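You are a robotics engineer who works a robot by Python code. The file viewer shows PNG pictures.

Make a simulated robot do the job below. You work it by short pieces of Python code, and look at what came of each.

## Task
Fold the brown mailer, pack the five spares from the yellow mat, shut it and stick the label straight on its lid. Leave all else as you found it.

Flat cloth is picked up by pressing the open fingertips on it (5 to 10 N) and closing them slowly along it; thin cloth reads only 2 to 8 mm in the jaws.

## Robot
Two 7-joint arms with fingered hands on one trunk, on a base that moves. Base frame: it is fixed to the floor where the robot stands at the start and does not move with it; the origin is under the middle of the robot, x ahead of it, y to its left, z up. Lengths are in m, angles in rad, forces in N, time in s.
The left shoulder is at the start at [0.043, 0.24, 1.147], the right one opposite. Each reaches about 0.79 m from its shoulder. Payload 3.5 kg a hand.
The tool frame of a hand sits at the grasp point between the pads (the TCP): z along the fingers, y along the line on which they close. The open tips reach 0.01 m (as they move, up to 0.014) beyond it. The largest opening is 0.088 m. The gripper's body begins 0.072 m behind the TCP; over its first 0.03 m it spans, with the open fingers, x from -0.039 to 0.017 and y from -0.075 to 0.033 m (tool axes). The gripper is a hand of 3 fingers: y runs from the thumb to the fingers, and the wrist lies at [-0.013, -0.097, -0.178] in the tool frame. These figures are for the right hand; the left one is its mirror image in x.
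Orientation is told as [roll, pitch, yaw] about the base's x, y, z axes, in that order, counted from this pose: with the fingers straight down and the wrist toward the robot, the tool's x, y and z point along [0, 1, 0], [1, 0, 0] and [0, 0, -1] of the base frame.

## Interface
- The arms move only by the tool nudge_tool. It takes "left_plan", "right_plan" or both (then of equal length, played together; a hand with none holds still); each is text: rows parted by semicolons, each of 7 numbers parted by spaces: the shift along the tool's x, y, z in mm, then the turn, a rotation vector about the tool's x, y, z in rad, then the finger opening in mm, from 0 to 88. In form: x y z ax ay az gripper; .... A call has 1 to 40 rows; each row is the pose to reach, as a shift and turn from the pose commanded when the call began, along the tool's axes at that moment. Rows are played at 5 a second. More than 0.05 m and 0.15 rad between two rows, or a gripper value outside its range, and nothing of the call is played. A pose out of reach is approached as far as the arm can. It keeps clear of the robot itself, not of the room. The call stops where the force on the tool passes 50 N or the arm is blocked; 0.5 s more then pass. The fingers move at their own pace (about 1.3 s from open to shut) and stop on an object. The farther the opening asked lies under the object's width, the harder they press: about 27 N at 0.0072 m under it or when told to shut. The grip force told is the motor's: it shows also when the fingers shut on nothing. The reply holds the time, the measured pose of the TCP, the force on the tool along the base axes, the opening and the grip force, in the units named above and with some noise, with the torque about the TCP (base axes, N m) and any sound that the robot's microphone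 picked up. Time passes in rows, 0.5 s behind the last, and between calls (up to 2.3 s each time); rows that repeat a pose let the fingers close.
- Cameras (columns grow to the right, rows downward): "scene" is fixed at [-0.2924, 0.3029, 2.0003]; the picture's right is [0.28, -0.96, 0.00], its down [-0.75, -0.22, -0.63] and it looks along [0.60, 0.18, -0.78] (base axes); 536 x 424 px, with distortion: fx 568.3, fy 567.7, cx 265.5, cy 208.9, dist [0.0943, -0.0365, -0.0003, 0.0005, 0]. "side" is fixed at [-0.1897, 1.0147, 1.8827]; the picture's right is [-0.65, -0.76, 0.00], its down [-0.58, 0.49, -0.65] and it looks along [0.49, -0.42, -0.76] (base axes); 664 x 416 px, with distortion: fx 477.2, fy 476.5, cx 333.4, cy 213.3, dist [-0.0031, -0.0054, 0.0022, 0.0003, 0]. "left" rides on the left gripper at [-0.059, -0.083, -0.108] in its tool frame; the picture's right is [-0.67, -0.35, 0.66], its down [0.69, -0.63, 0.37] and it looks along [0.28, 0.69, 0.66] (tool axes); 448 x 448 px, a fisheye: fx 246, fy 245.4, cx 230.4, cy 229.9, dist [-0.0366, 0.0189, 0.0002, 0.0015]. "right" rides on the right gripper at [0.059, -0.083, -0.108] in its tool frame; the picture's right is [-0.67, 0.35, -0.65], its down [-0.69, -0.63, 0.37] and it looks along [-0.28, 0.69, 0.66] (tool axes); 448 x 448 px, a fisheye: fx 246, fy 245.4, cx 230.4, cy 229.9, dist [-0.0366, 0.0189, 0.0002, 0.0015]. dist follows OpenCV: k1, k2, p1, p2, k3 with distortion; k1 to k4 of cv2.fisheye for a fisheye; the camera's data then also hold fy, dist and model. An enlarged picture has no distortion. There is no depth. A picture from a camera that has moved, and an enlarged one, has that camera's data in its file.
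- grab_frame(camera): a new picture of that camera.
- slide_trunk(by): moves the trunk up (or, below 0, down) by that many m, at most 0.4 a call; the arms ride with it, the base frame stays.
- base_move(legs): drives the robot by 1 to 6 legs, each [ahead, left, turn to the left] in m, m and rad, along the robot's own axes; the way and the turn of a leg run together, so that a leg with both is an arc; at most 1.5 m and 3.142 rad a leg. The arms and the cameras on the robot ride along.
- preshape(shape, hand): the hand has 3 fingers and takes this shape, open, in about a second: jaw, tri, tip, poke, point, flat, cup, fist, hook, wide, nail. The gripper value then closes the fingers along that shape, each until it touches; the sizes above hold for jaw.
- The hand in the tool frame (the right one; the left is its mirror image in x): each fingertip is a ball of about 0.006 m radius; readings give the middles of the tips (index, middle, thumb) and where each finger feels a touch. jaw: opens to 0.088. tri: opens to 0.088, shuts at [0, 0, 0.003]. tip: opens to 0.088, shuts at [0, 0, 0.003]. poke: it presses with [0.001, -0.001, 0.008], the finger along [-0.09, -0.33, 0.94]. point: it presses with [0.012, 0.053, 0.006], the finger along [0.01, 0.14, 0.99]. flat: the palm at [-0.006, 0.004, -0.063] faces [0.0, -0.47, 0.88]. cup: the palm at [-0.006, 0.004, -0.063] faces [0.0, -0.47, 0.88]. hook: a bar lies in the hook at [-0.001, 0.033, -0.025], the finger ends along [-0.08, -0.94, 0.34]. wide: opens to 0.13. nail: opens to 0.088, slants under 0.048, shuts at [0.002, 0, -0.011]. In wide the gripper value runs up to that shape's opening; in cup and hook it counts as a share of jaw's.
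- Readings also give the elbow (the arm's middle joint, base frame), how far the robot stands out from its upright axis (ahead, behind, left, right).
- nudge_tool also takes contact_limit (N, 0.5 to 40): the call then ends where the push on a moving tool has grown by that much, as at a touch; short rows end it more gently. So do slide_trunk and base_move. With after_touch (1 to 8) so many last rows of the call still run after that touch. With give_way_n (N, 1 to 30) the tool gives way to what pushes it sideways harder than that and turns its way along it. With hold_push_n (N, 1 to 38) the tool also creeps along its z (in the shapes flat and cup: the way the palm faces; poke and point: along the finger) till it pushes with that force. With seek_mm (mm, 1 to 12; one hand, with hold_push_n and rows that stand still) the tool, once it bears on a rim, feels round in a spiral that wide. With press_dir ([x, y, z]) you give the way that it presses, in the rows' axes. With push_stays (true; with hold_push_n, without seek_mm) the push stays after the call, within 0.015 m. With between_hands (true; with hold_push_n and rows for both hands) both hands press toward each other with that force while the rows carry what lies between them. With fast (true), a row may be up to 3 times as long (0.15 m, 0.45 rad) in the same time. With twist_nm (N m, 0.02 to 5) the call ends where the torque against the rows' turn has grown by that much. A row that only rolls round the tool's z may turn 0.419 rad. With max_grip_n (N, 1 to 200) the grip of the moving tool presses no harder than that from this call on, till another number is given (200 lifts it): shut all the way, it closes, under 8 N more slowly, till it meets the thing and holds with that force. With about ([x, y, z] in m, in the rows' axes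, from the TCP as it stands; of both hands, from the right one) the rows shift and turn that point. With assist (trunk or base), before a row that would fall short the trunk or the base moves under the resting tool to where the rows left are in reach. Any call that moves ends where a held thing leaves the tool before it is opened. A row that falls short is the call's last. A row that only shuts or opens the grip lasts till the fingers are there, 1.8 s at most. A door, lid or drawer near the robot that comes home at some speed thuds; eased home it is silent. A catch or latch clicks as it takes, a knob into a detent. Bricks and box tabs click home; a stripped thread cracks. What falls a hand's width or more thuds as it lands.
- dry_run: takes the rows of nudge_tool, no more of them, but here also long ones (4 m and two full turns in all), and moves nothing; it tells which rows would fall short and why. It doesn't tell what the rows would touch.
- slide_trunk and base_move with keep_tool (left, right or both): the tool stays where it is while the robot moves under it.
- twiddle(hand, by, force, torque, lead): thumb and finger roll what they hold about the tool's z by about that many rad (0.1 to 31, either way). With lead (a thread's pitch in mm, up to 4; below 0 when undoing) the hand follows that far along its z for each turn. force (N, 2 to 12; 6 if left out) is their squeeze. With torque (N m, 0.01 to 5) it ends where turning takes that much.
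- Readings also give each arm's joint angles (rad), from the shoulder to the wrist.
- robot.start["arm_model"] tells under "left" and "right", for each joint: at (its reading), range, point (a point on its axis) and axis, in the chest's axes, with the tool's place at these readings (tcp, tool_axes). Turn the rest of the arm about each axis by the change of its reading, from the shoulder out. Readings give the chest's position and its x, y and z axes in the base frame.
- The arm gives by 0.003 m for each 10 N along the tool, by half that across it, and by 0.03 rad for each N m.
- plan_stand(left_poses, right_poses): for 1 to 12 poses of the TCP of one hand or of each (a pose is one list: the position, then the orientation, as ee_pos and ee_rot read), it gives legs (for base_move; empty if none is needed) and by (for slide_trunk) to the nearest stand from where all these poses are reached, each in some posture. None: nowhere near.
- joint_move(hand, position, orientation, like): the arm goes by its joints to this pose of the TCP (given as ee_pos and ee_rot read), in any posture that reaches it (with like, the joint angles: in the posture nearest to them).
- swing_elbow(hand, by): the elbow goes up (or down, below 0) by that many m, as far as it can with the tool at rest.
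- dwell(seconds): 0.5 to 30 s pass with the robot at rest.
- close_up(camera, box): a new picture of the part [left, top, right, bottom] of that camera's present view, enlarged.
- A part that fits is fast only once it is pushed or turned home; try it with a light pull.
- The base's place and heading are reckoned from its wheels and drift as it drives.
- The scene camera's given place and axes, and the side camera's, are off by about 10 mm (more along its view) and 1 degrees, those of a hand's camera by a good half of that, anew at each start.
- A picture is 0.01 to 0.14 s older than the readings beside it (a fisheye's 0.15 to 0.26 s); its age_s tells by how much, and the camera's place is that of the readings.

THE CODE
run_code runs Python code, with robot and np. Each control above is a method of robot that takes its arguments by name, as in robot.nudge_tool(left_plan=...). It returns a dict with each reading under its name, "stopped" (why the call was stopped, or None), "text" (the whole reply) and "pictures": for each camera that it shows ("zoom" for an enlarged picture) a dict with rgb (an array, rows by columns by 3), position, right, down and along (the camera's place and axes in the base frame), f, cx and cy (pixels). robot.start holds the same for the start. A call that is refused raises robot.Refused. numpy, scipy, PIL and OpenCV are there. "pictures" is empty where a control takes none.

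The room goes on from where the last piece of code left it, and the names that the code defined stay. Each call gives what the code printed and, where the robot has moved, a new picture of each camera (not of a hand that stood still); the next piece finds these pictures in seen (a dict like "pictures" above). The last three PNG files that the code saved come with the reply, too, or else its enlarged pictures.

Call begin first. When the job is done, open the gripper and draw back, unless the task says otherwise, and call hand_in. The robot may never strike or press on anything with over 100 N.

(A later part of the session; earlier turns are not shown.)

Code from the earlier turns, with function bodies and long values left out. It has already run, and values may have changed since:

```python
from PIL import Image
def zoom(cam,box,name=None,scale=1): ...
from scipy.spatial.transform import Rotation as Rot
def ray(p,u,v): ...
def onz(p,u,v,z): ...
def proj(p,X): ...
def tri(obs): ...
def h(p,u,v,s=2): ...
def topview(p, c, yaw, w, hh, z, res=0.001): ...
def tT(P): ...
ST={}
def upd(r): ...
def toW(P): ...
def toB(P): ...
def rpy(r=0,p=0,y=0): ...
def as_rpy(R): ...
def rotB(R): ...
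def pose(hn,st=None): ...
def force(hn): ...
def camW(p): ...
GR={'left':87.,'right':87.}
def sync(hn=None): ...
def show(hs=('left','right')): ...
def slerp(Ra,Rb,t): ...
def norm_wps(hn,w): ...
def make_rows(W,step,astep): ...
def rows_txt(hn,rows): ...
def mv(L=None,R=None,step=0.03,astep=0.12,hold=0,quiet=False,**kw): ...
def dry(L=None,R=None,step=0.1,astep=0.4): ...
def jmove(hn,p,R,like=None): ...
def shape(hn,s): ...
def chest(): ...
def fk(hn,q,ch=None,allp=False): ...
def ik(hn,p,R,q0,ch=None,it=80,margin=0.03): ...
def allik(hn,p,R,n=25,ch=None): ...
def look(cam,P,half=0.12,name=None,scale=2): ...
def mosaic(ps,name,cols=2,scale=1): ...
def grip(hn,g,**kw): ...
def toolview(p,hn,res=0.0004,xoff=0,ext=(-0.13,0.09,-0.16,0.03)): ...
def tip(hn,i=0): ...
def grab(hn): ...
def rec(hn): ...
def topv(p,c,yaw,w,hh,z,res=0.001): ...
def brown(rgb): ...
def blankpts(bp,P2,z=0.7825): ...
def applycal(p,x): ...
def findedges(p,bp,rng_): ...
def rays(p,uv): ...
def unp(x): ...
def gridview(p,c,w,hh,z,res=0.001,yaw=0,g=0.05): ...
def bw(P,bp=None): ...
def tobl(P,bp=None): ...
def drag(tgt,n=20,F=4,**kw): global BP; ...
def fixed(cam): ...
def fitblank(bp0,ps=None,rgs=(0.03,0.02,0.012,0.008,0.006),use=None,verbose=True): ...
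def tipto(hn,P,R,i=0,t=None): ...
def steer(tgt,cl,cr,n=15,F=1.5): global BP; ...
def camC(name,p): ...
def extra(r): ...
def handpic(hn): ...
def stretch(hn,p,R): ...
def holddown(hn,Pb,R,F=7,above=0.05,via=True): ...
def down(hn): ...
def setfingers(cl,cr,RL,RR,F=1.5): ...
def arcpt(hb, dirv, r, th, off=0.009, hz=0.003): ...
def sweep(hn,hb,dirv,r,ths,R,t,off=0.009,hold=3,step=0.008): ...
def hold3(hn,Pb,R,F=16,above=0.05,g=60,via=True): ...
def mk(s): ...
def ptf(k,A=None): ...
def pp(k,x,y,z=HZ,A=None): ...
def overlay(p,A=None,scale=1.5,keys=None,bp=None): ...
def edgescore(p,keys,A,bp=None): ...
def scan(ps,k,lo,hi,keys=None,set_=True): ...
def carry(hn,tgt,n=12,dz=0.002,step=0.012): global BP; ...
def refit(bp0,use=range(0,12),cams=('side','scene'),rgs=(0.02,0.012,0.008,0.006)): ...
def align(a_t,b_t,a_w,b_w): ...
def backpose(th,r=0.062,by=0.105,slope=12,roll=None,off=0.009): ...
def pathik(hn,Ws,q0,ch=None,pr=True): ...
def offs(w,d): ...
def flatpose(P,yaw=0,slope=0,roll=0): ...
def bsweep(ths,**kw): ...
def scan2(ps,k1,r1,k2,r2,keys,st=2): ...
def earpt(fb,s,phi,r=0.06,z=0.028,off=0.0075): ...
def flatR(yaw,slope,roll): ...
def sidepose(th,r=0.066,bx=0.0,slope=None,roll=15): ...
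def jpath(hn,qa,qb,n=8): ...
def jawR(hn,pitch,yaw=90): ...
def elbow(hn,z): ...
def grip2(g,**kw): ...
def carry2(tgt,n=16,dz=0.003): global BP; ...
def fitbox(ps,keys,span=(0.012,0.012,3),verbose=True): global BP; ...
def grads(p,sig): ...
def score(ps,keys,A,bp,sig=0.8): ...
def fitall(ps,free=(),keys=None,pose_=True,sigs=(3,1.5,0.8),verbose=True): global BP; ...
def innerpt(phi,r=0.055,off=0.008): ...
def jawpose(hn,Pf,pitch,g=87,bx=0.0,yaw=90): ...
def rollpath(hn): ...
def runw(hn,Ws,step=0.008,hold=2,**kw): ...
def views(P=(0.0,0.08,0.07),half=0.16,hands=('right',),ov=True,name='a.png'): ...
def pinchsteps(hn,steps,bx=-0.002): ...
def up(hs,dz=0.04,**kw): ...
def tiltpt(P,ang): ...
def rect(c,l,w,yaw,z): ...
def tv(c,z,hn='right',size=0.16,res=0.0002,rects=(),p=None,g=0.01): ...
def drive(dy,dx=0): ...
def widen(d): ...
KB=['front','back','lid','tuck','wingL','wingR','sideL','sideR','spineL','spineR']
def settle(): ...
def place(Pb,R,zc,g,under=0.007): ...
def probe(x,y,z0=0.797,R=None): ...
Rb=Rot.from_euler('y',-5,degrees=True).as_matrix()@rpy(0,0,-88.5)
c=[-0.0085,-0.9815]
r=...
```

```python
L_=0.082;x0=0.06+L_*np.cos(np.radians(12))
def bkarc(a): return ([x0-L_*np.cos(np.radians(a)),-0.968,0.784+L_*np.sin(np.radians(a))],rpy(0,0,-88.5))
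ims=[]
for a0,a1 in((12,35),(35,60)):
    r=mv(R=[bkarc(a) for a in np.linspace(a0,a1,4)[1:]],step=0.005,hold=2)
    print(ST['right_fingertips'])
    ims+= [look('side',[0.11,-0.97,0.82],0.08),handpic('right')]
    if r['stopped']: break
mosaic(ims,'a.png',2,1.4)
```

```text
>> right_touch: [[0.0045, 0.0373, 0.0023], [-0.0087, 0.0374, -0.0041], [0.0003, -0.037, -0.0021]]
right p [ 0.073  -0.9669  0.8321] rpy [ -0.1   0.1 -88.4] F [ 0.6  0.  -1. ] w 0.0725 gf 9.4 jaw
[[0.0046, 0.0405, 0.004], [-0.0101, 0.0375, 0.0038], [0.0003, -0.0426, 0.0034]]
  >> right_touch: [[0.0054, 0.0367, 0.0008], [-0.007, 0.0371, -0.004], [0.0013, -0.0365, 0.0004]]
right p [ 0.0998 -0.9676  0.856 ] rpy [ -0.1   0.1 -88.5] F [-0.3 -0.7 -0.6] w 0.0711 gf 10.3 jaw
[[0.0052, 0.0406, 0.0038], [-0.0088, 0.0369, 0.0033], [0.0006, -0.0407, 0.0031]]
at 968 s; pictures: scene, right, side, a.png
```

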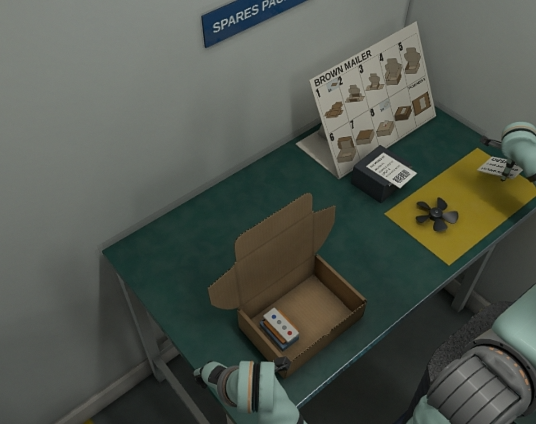

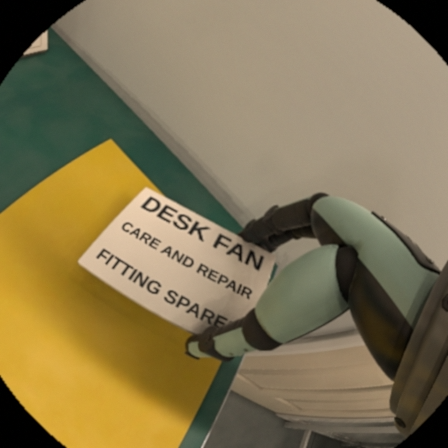

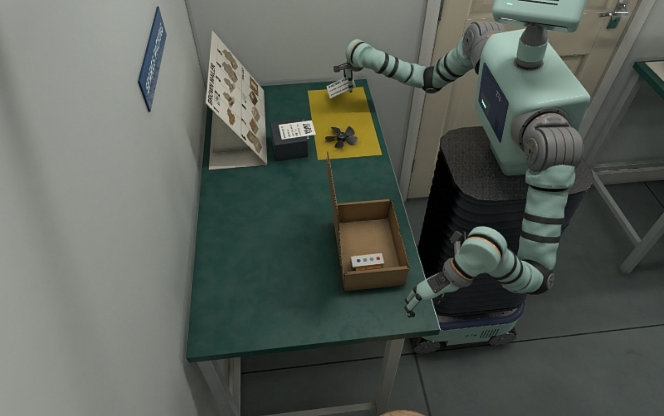

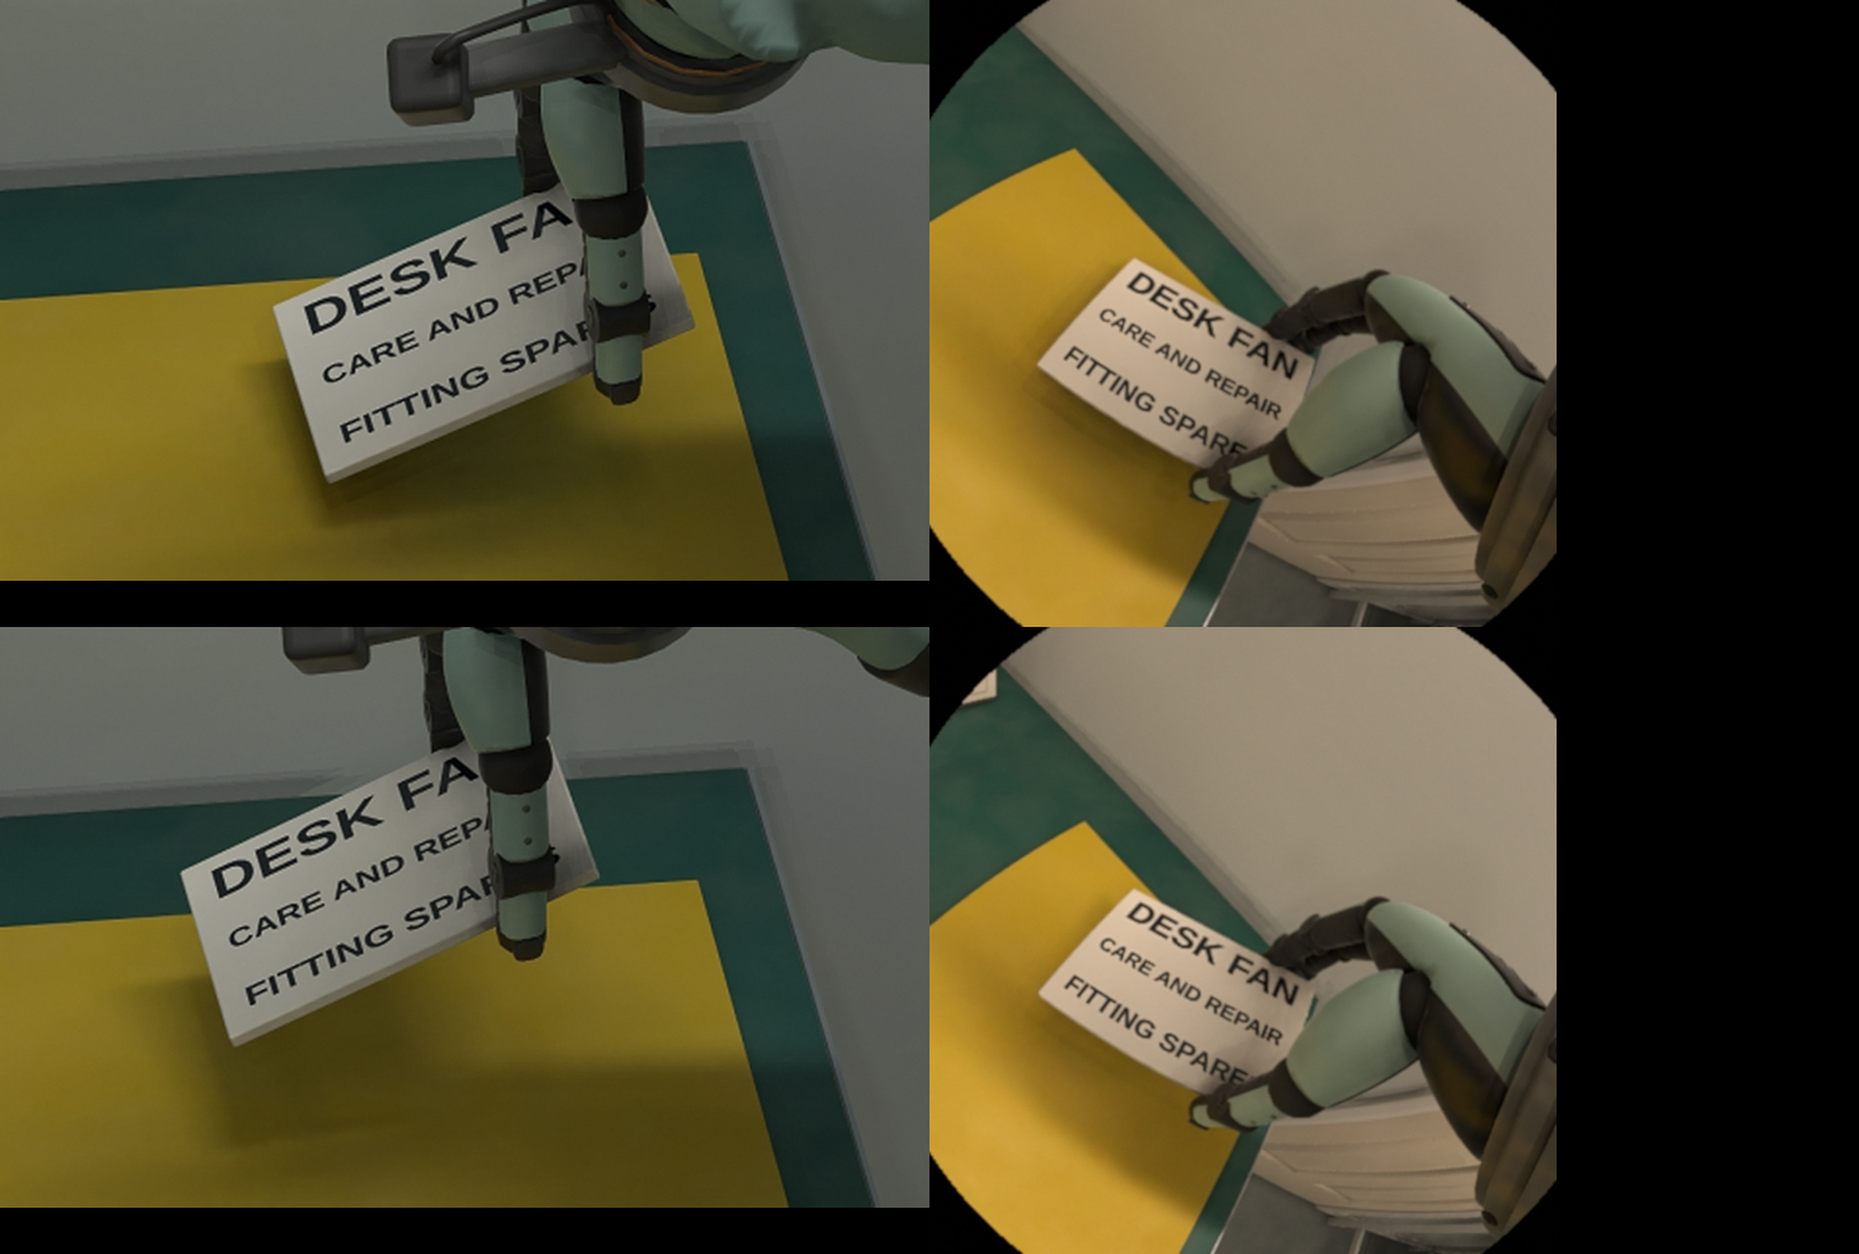

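```python
mv(R=([0.10,-0.96,0.842],rpy(0,0,-80)),step=0.01,hold=1,quiet=True)
p1=handpic('right');r=upd(robot.dwell(seconds=6));extra(r);p2=handpic('right')
r=mv(R=[([0.10,-0.93,0.858],rpy(0,0,-45)),([0.09,-0.86,0.872],rpy(0,0,0))],step=0.012,astep=0.06,hold=2)
p3=handpic('right')
mosaic([p1,p2,p3],'a.png',3,1.3)
```

```text
>> right_touch: [[0.005, 0.0366, 0.0016], [-0.008, 0.0374, -0.0049], [0.0002, -0.0369, 0.0007]]
  >> right_touch: [[0.0049, 0.037, 0.0004], [-0.0083, 0.0369, -0.005], [0.0008, -0.0369, 0.0005]]
right p [ 0.0895 -0.8589  0.873 ] rpy [ 0.  -0.1  0.3] F [-0.1 -0.4 -0.1] w 0.0699 gf 10.4 jaw
at 980 s; pictures: scene, right, side, a.png
```

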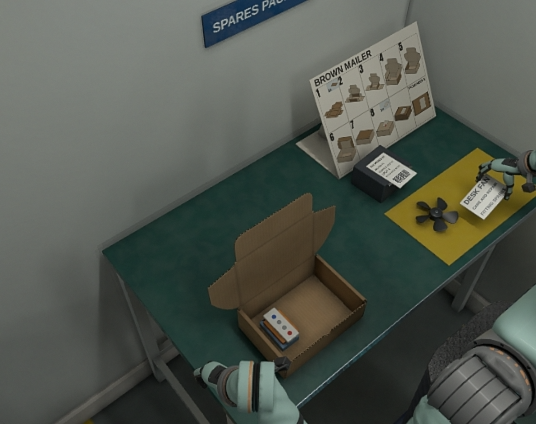

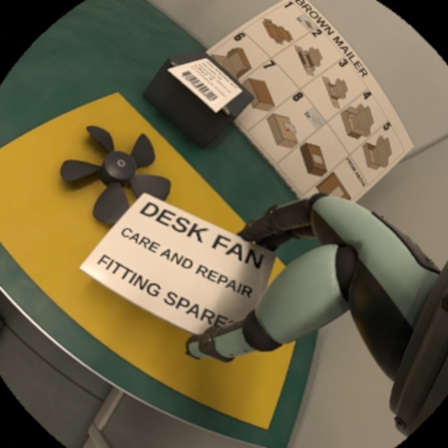

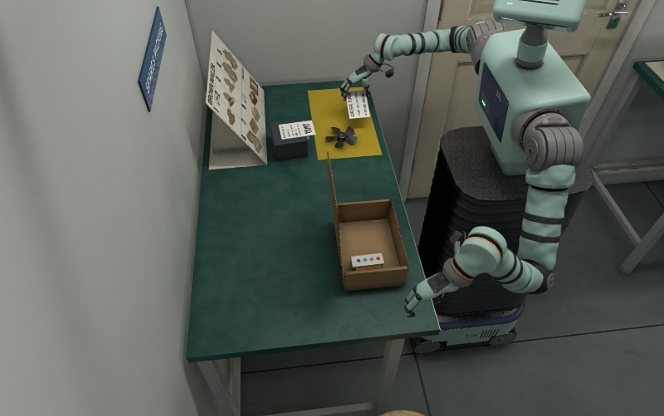

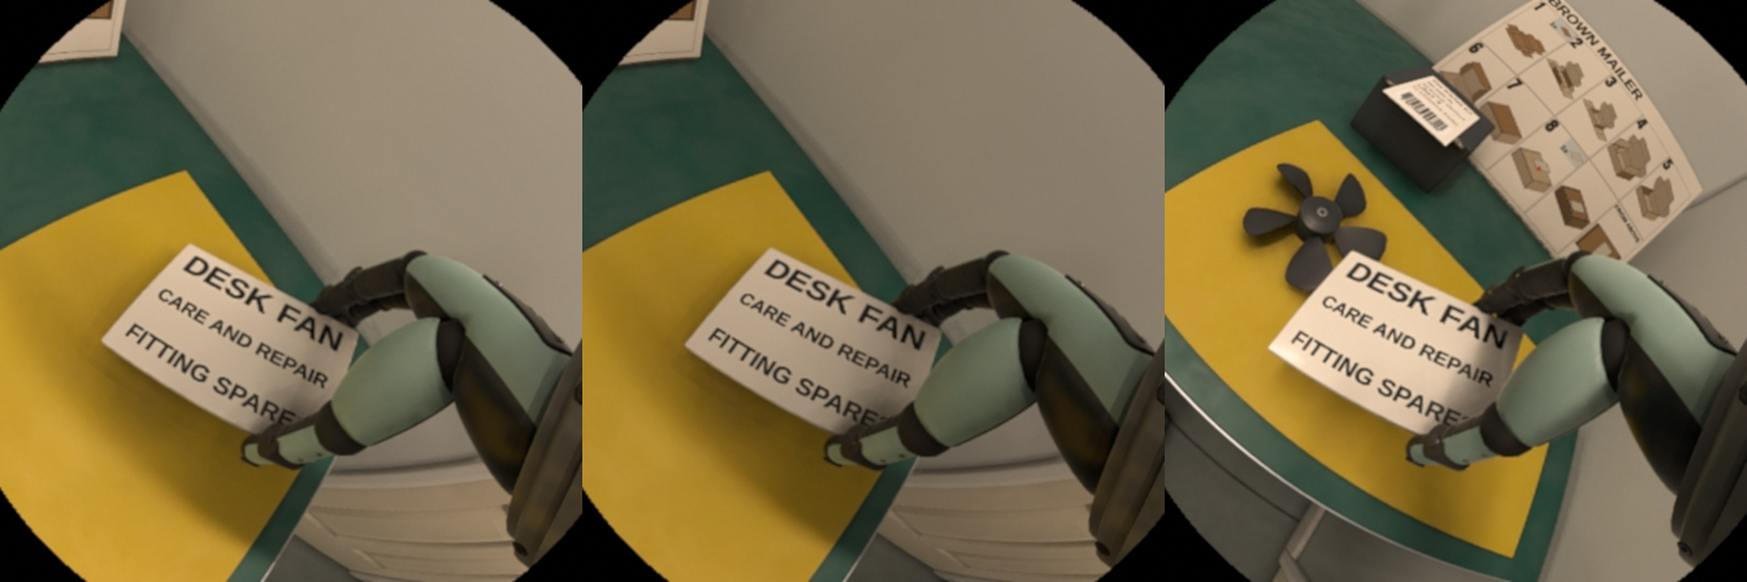

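```python
r=mv(R=[([0.11,-0.75,0.882],rpy(0,0,0)),([0.13,-0.66,0.89],rpy(0,0,0))],step=0.02,quiet=True)
drive(0.16)
r=mv(R=[([0.145,-0.48,0.935],rpy(0,0,0)),(bw((0.002,-0.066,0.15)),jawR('right',0,0))],step=0.02,hold=2)
print(toW(ST['right_elbow']),ST['right_joint angles'])
ps=[look('side',bw((0,-0.04,0.09)),0.14),look('scene',bw((0,-0.04,0.09)),0.14),handpic('right')]
mosaic([overlay(p,keys=KB) for p in ps],'a.png',2)
```

```text
>> right_touch: [[0.0058, 0.0371, 0.0006], -, [0.0006, -0.0365, 0.0001]]
  >> right_touch: [[0.0045, 0.0372, 0.0012], -, [0.0004, -0.037, -0.0002]]
right p [ 0.1518 -0.3102  0.9295] rpy [ 0.1 -0.1 -0.1] F [ 0.5  0.3 -0.6] w 0.0692 gf 10.4 jaw
[-0.0113 -0.5643  0.9679] [0.904, 0.318, -0.771, 2.032, 1.239, -2.489, 2.063]
at 988 s; pictures: scene, right, left, side, a.png
```

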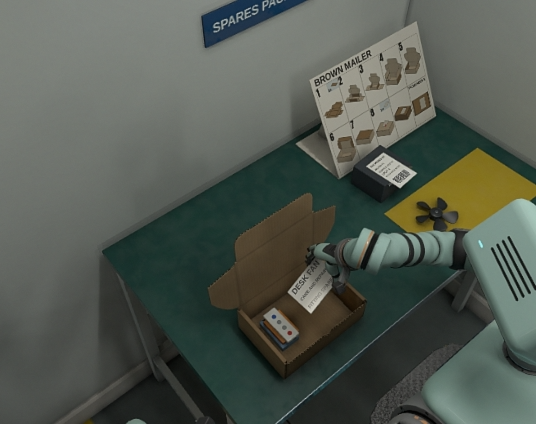

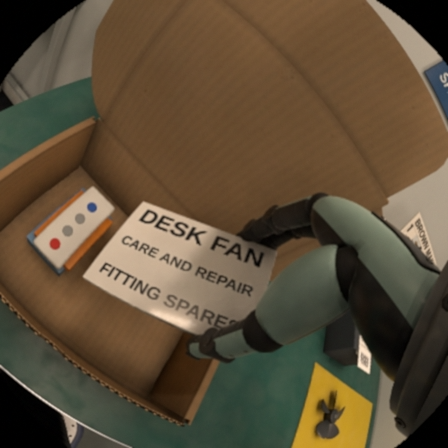

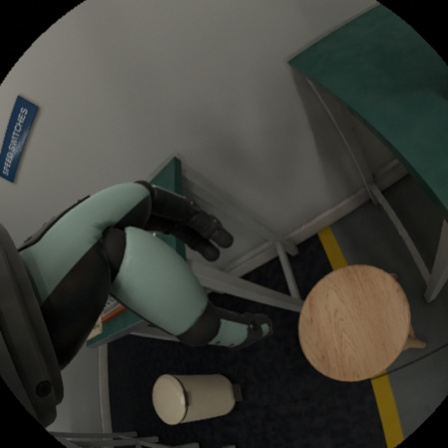

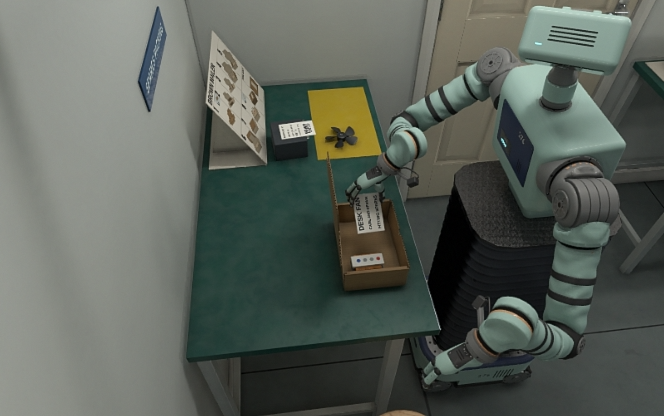

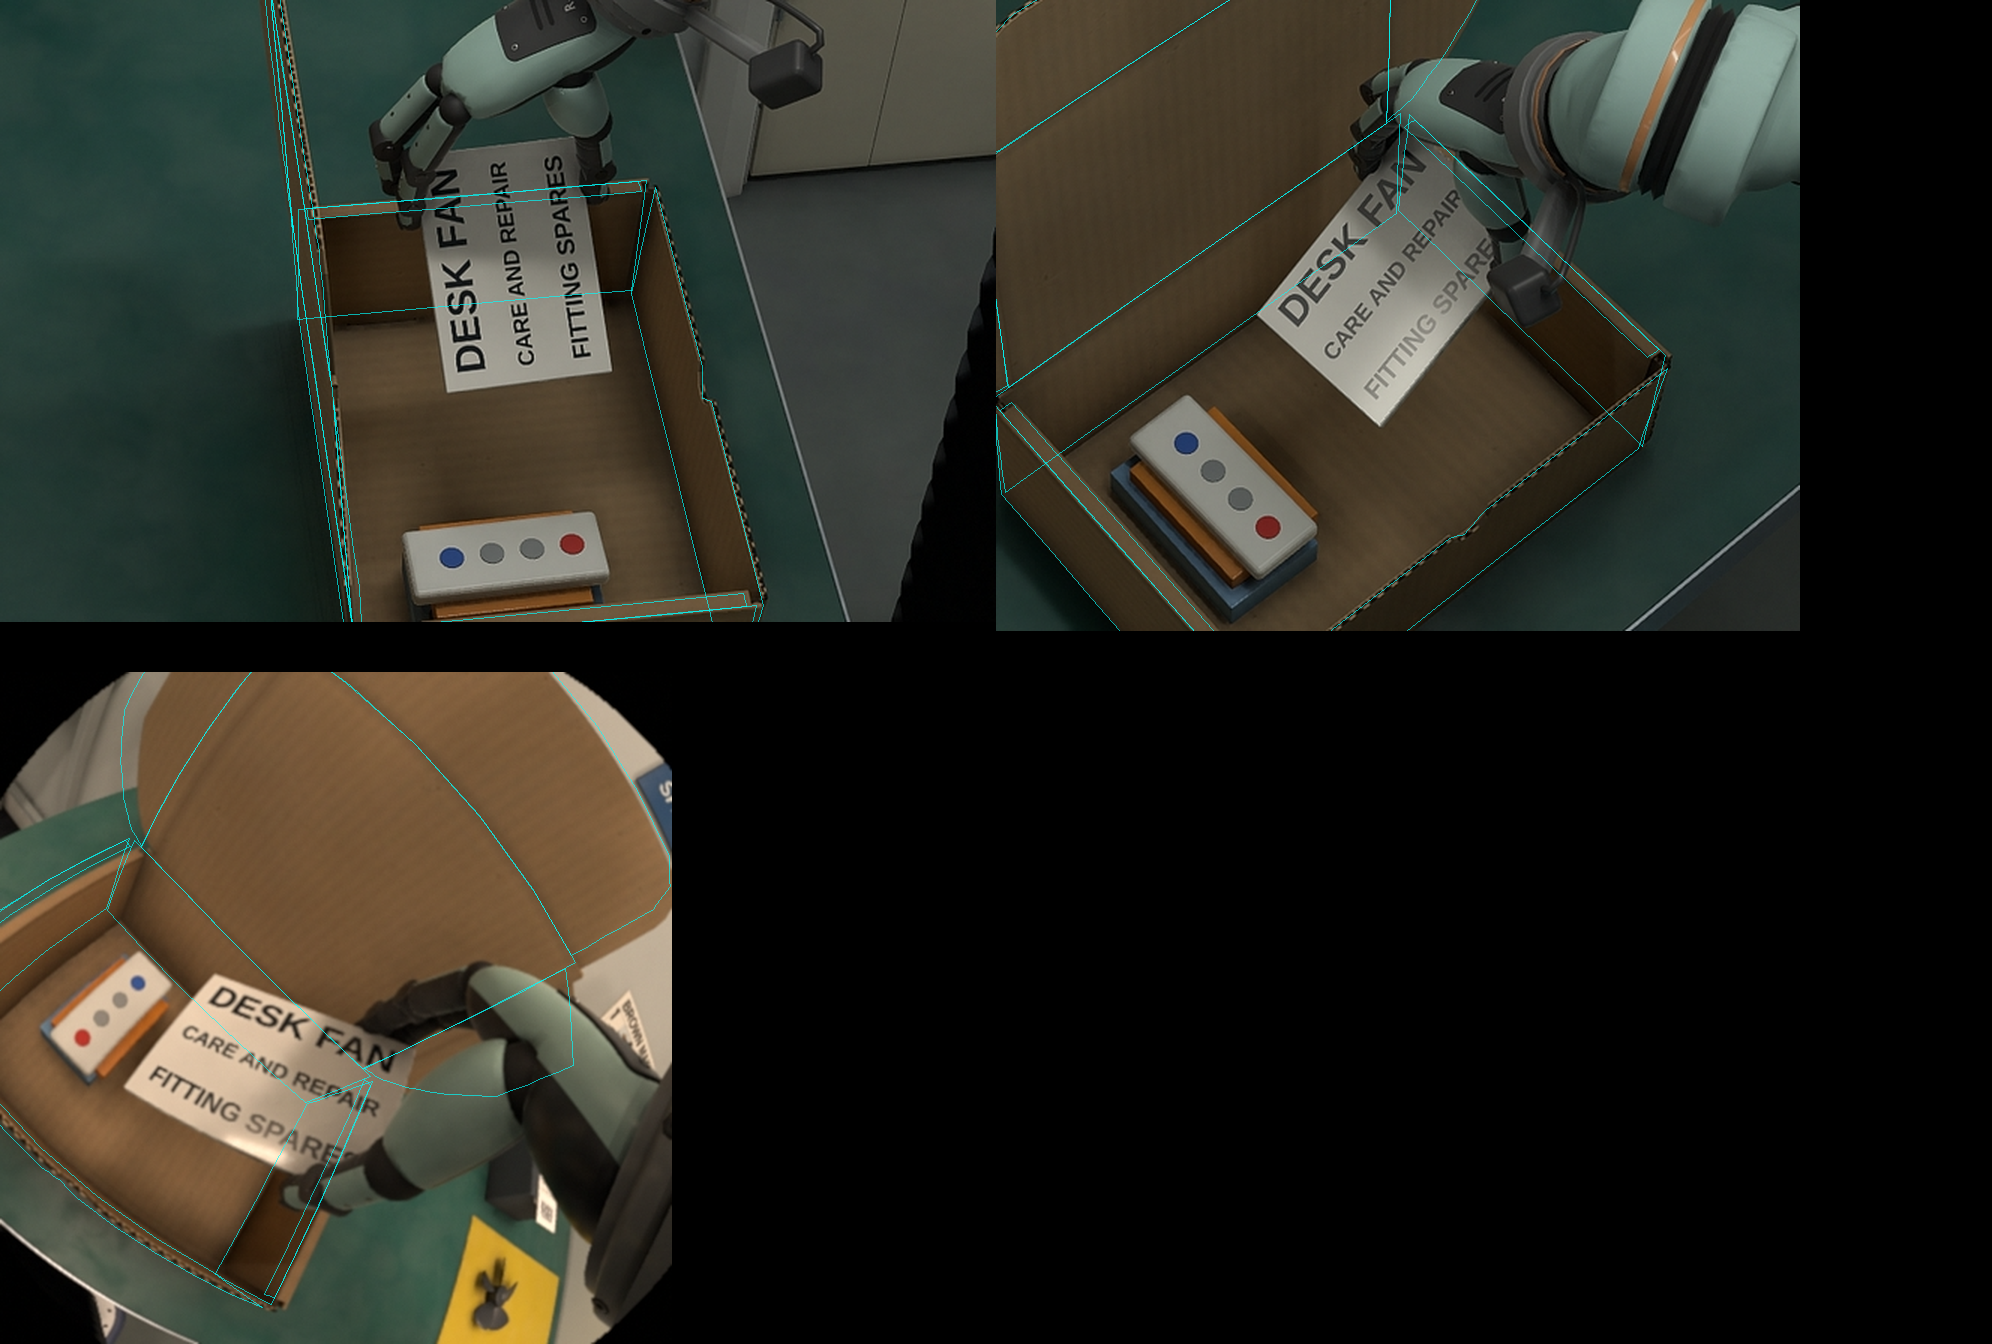

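```python
R0=jawR('right',0,0)
r=mv(R=(bw((0.003,-0.066,0.058)),R0),step=0.015,contact_limit=4)
if not r['stopped']:
    r=mv(R=[(bw((0.003,-0.066,0.045)),R0),(bw((0.003,-0.069,0.03)),R0),(bw((0.003,-0.071,0.016)),R0)],step=0.003,contact_limit=2.5)
print(tobl(pose('right')[0]))
ps=[look('side',bw((0,-0.04,0.05)),0.12),look('scene',bw((0,-0.04,0.05)),0.12),handpic('right')]
mosaic(ps,'a.png',2,1.4)
```

```text
>> right_touch: [[0.005, 0.0373, 0.0012], -, [0.0007, -0.0373, 0.0004]]
right p [ 0.1547 -0.3089  0.8386] rpy [ 0.1 -0.1 -0.1] F [0.2 0.2 0.4] w 0.0687 gf 10.3 jaw
  >> right_touch: [[0.005, 0.0362, -0.0031], [-0.0094, 0.036, -0.0041], [0.0003, -0.0371, -0.001]]
right p [ 0.1521 -0.314   0.7954] rpy [ 0.1 -0.1 -0.1] F [0.2 0.1 0.3] w 0.0688 gf 10.4 jaw
[ 0.0022 -0.0713  0.0154]
at 996 s; pictures: scene, right, side, a.png
```

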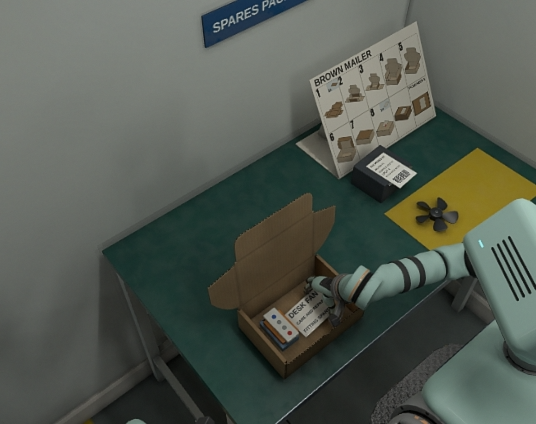

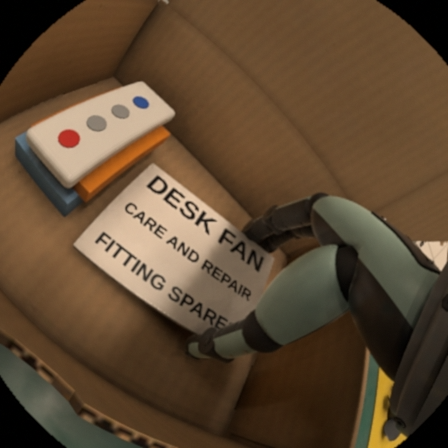

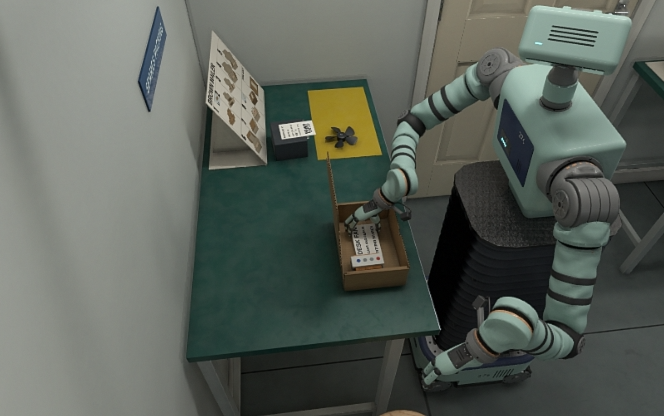

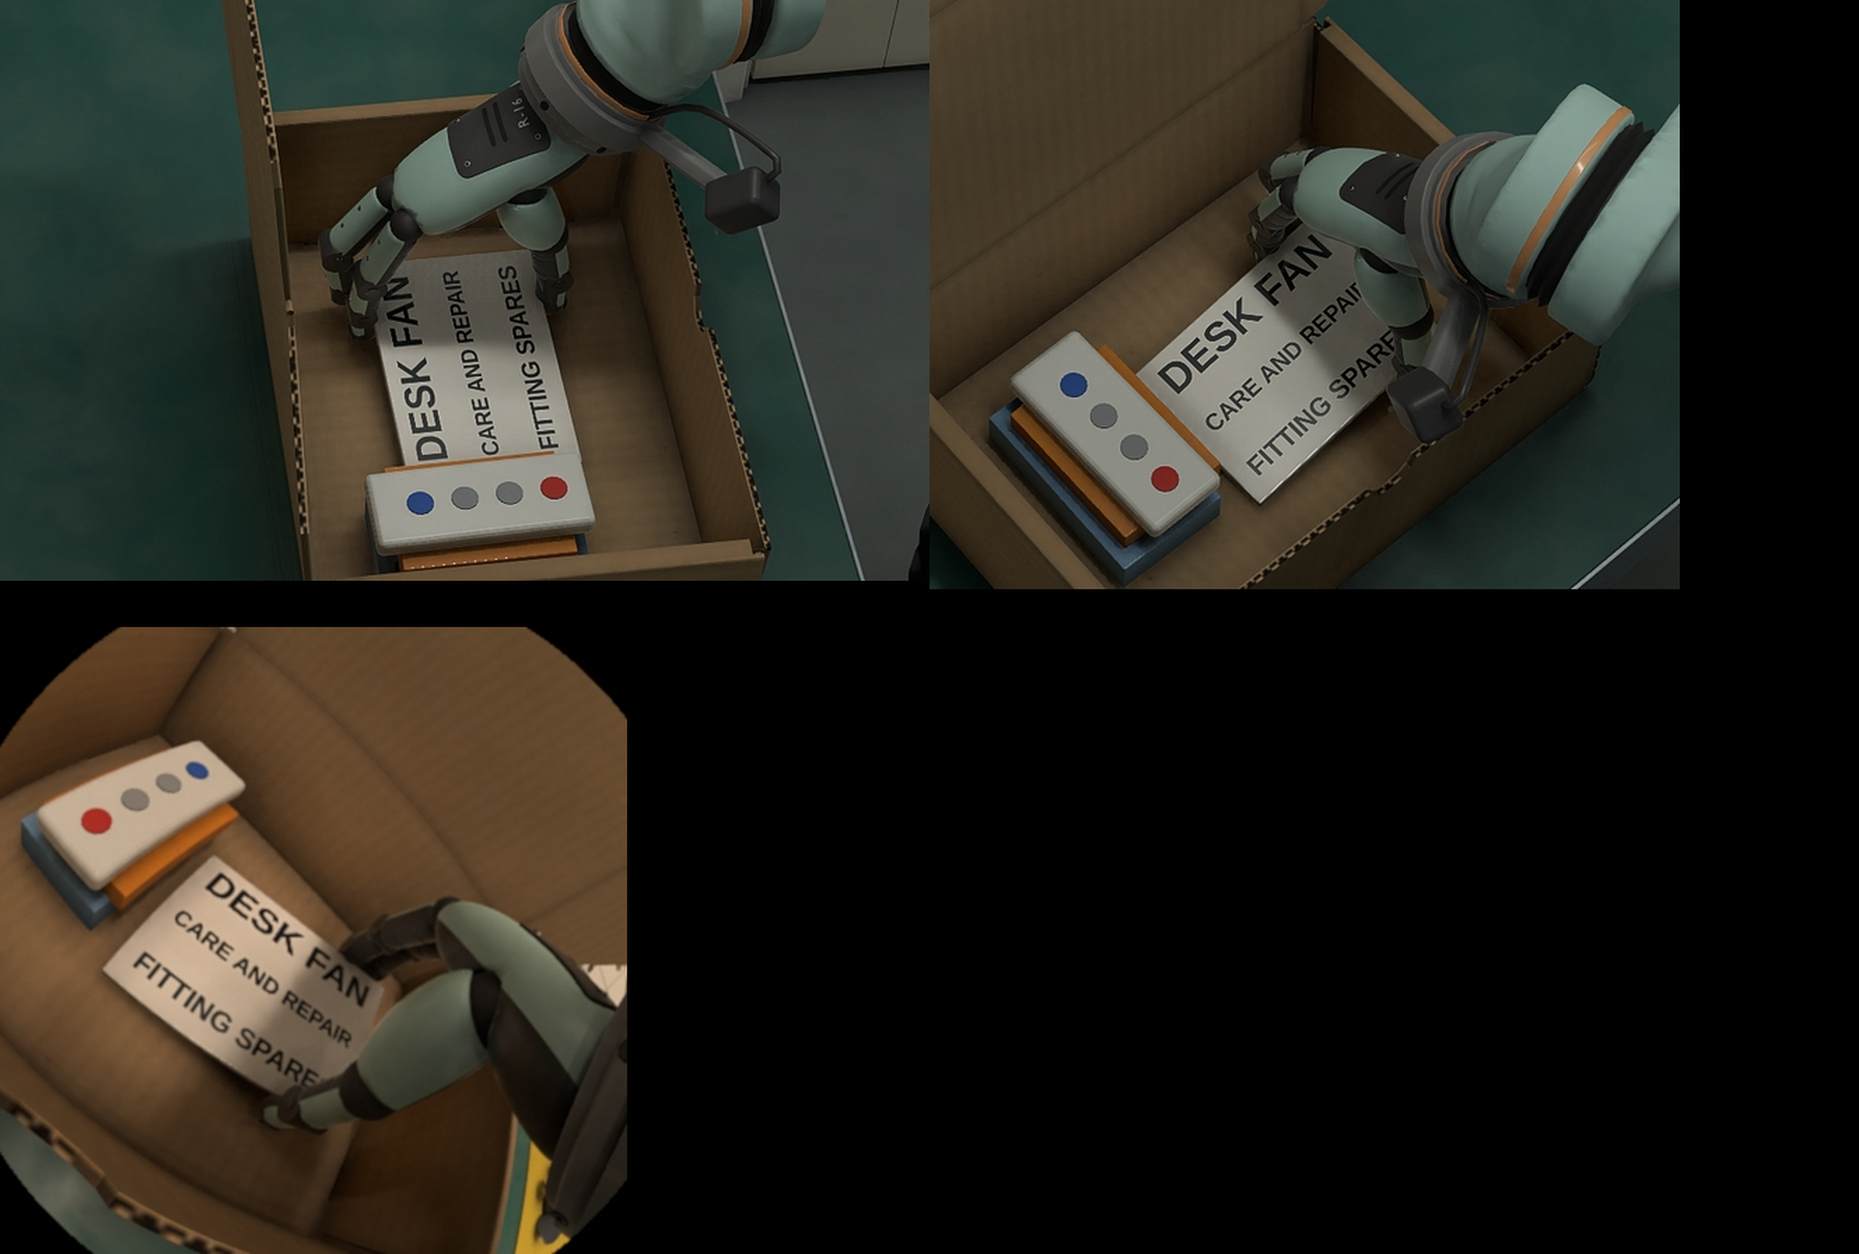

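```python
grip('right',84)
up(['right'],0.12)
settle()
ps=[look('side',bw((0,-0.04,0.05)),0.12),look('scene',bw((0,-0.04,0.05)),0.12)]
mosaic(ps,'a.png',2,1.2)
mv(R=[([0.14,-0.55,0.91],rpy(0,0,0)),([0.15,-0.75,0.88],rpy(0,0,0))],hold=2);settle()
FNc=np.array([0.160,-0.741])
z=zoom('right',[60,180,260,380],'b.png',2);pZ=camC('right',z)
Image.fromarray(tv(FNc,0.80,p=pZ)).save('c.png')
```

```text
right p [ 0.1484 -0.754   0.8809] rpy [ 0.1 -0.1 -0.1] F [-0.4 -0.  -0.5] w 0.0843 gf 0.1 jaw
at 1003 s; pictures: scene, right, side, a.png, b.png, c.png
```

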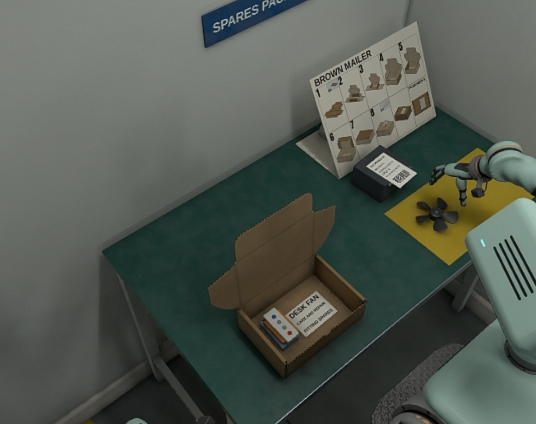

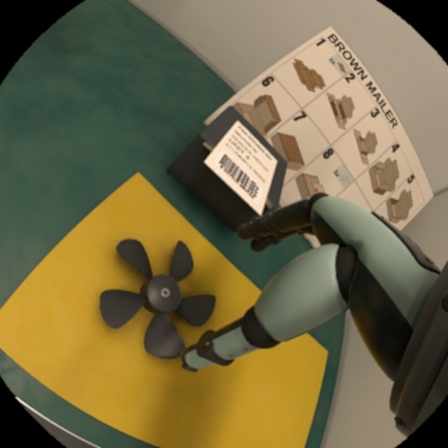

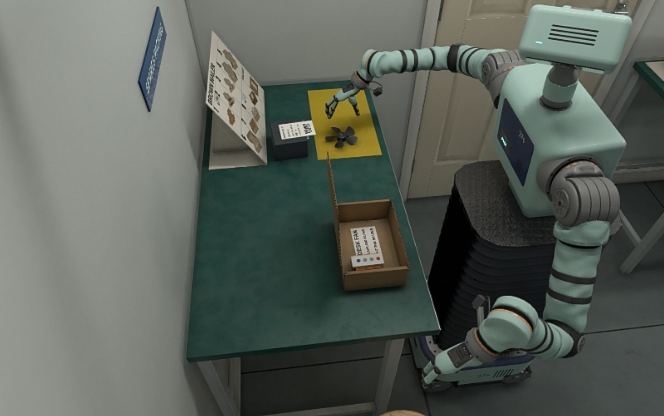

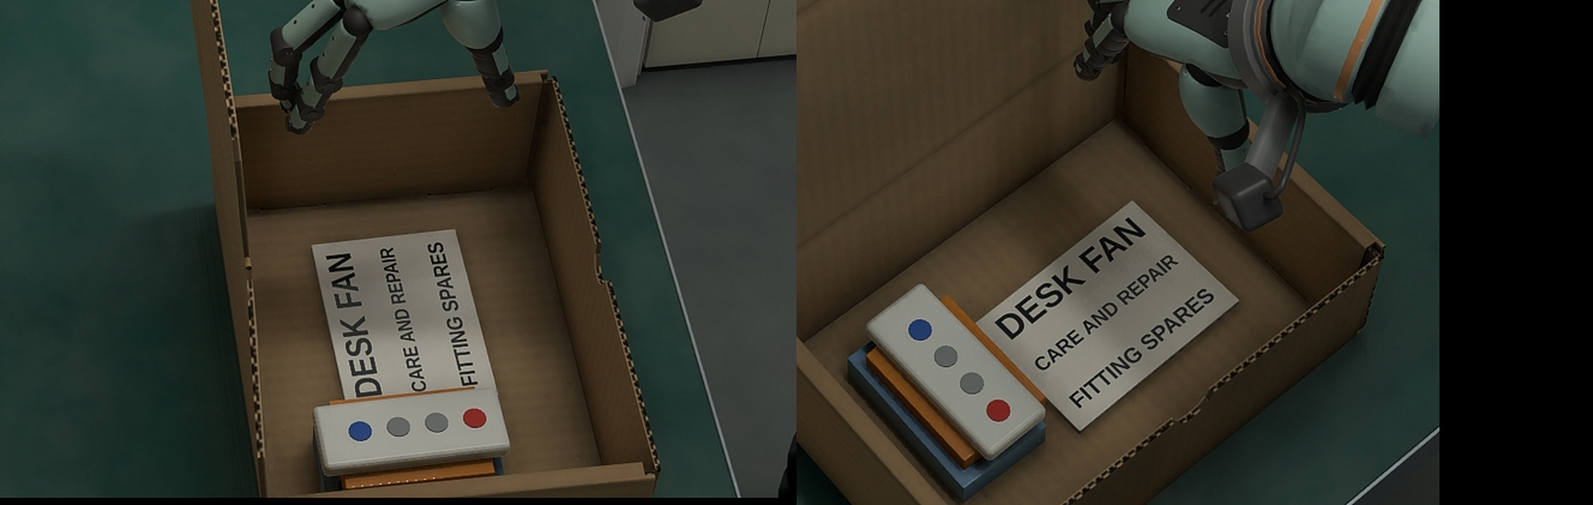

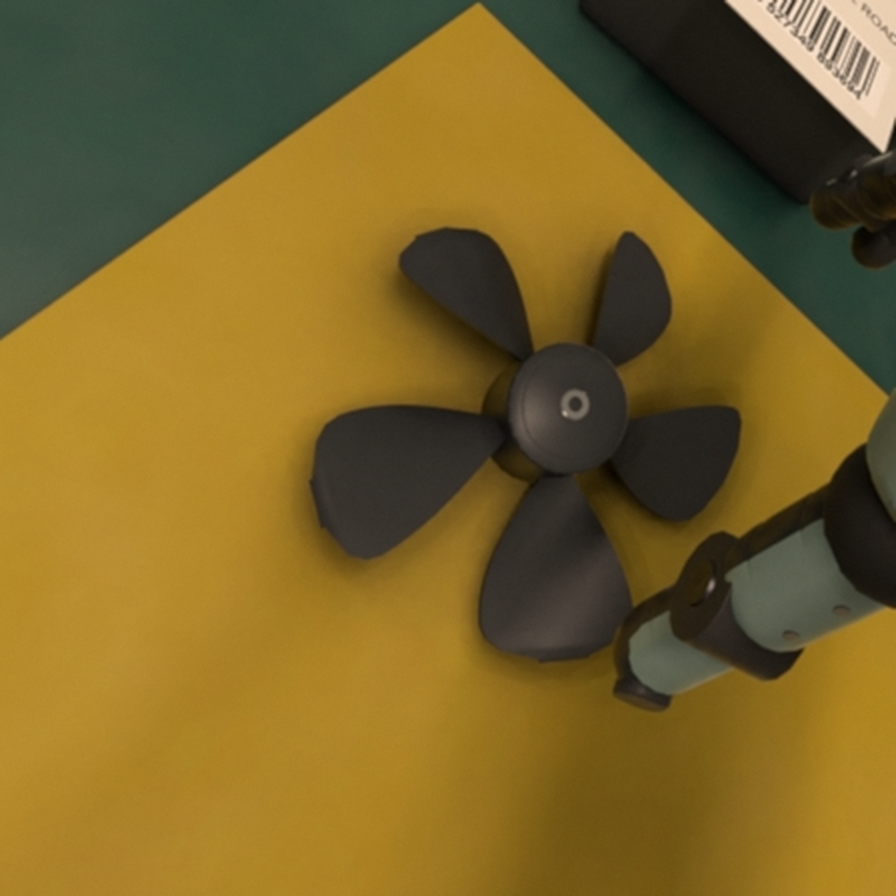

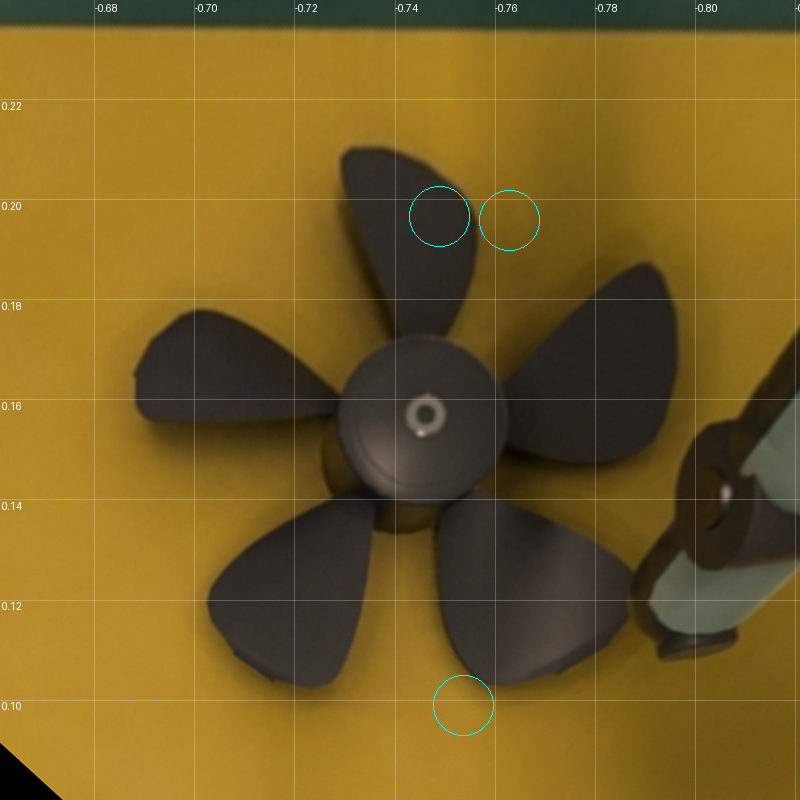

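```python
mv(R=[([0.10,-0.86,0.825],rpy(0,0,0))],hold=2);settle()
pS=look('side',[0.16,-0.739,0.79],0.05);pC=look('scene',[0.16,-0.739,0.79],0.06)
p0=handpic('right');c_=proj(p0,np.array([[0.157,-0.745,0.792]]))[0]
pZ2=camC('right',zoom('right',[max(0,c_[0]-65),max(0,c_[1]-65),c_[0]+65,c_[1]+65]))
for n,p in(('a',pS),('b',pC),('c',pZ2)):
    im=Image.fromarray(np.clip((p['rgb']/255.)**0.6*255,0,255).astype(np.uint8));im.resize((im.width*2,im.height*2),Image.LANCZOS).save(n+'.png')
```

```text
right p [ 0.1027 -0.8577  0.8229] rpy [0.2 0.2 0.1] F [ 0.3 -0.4  0.6] w 0.0843 gf 0.1 jaw
at 1005 s; pictures: scene, right, side, a.png, b.png, c.png
```

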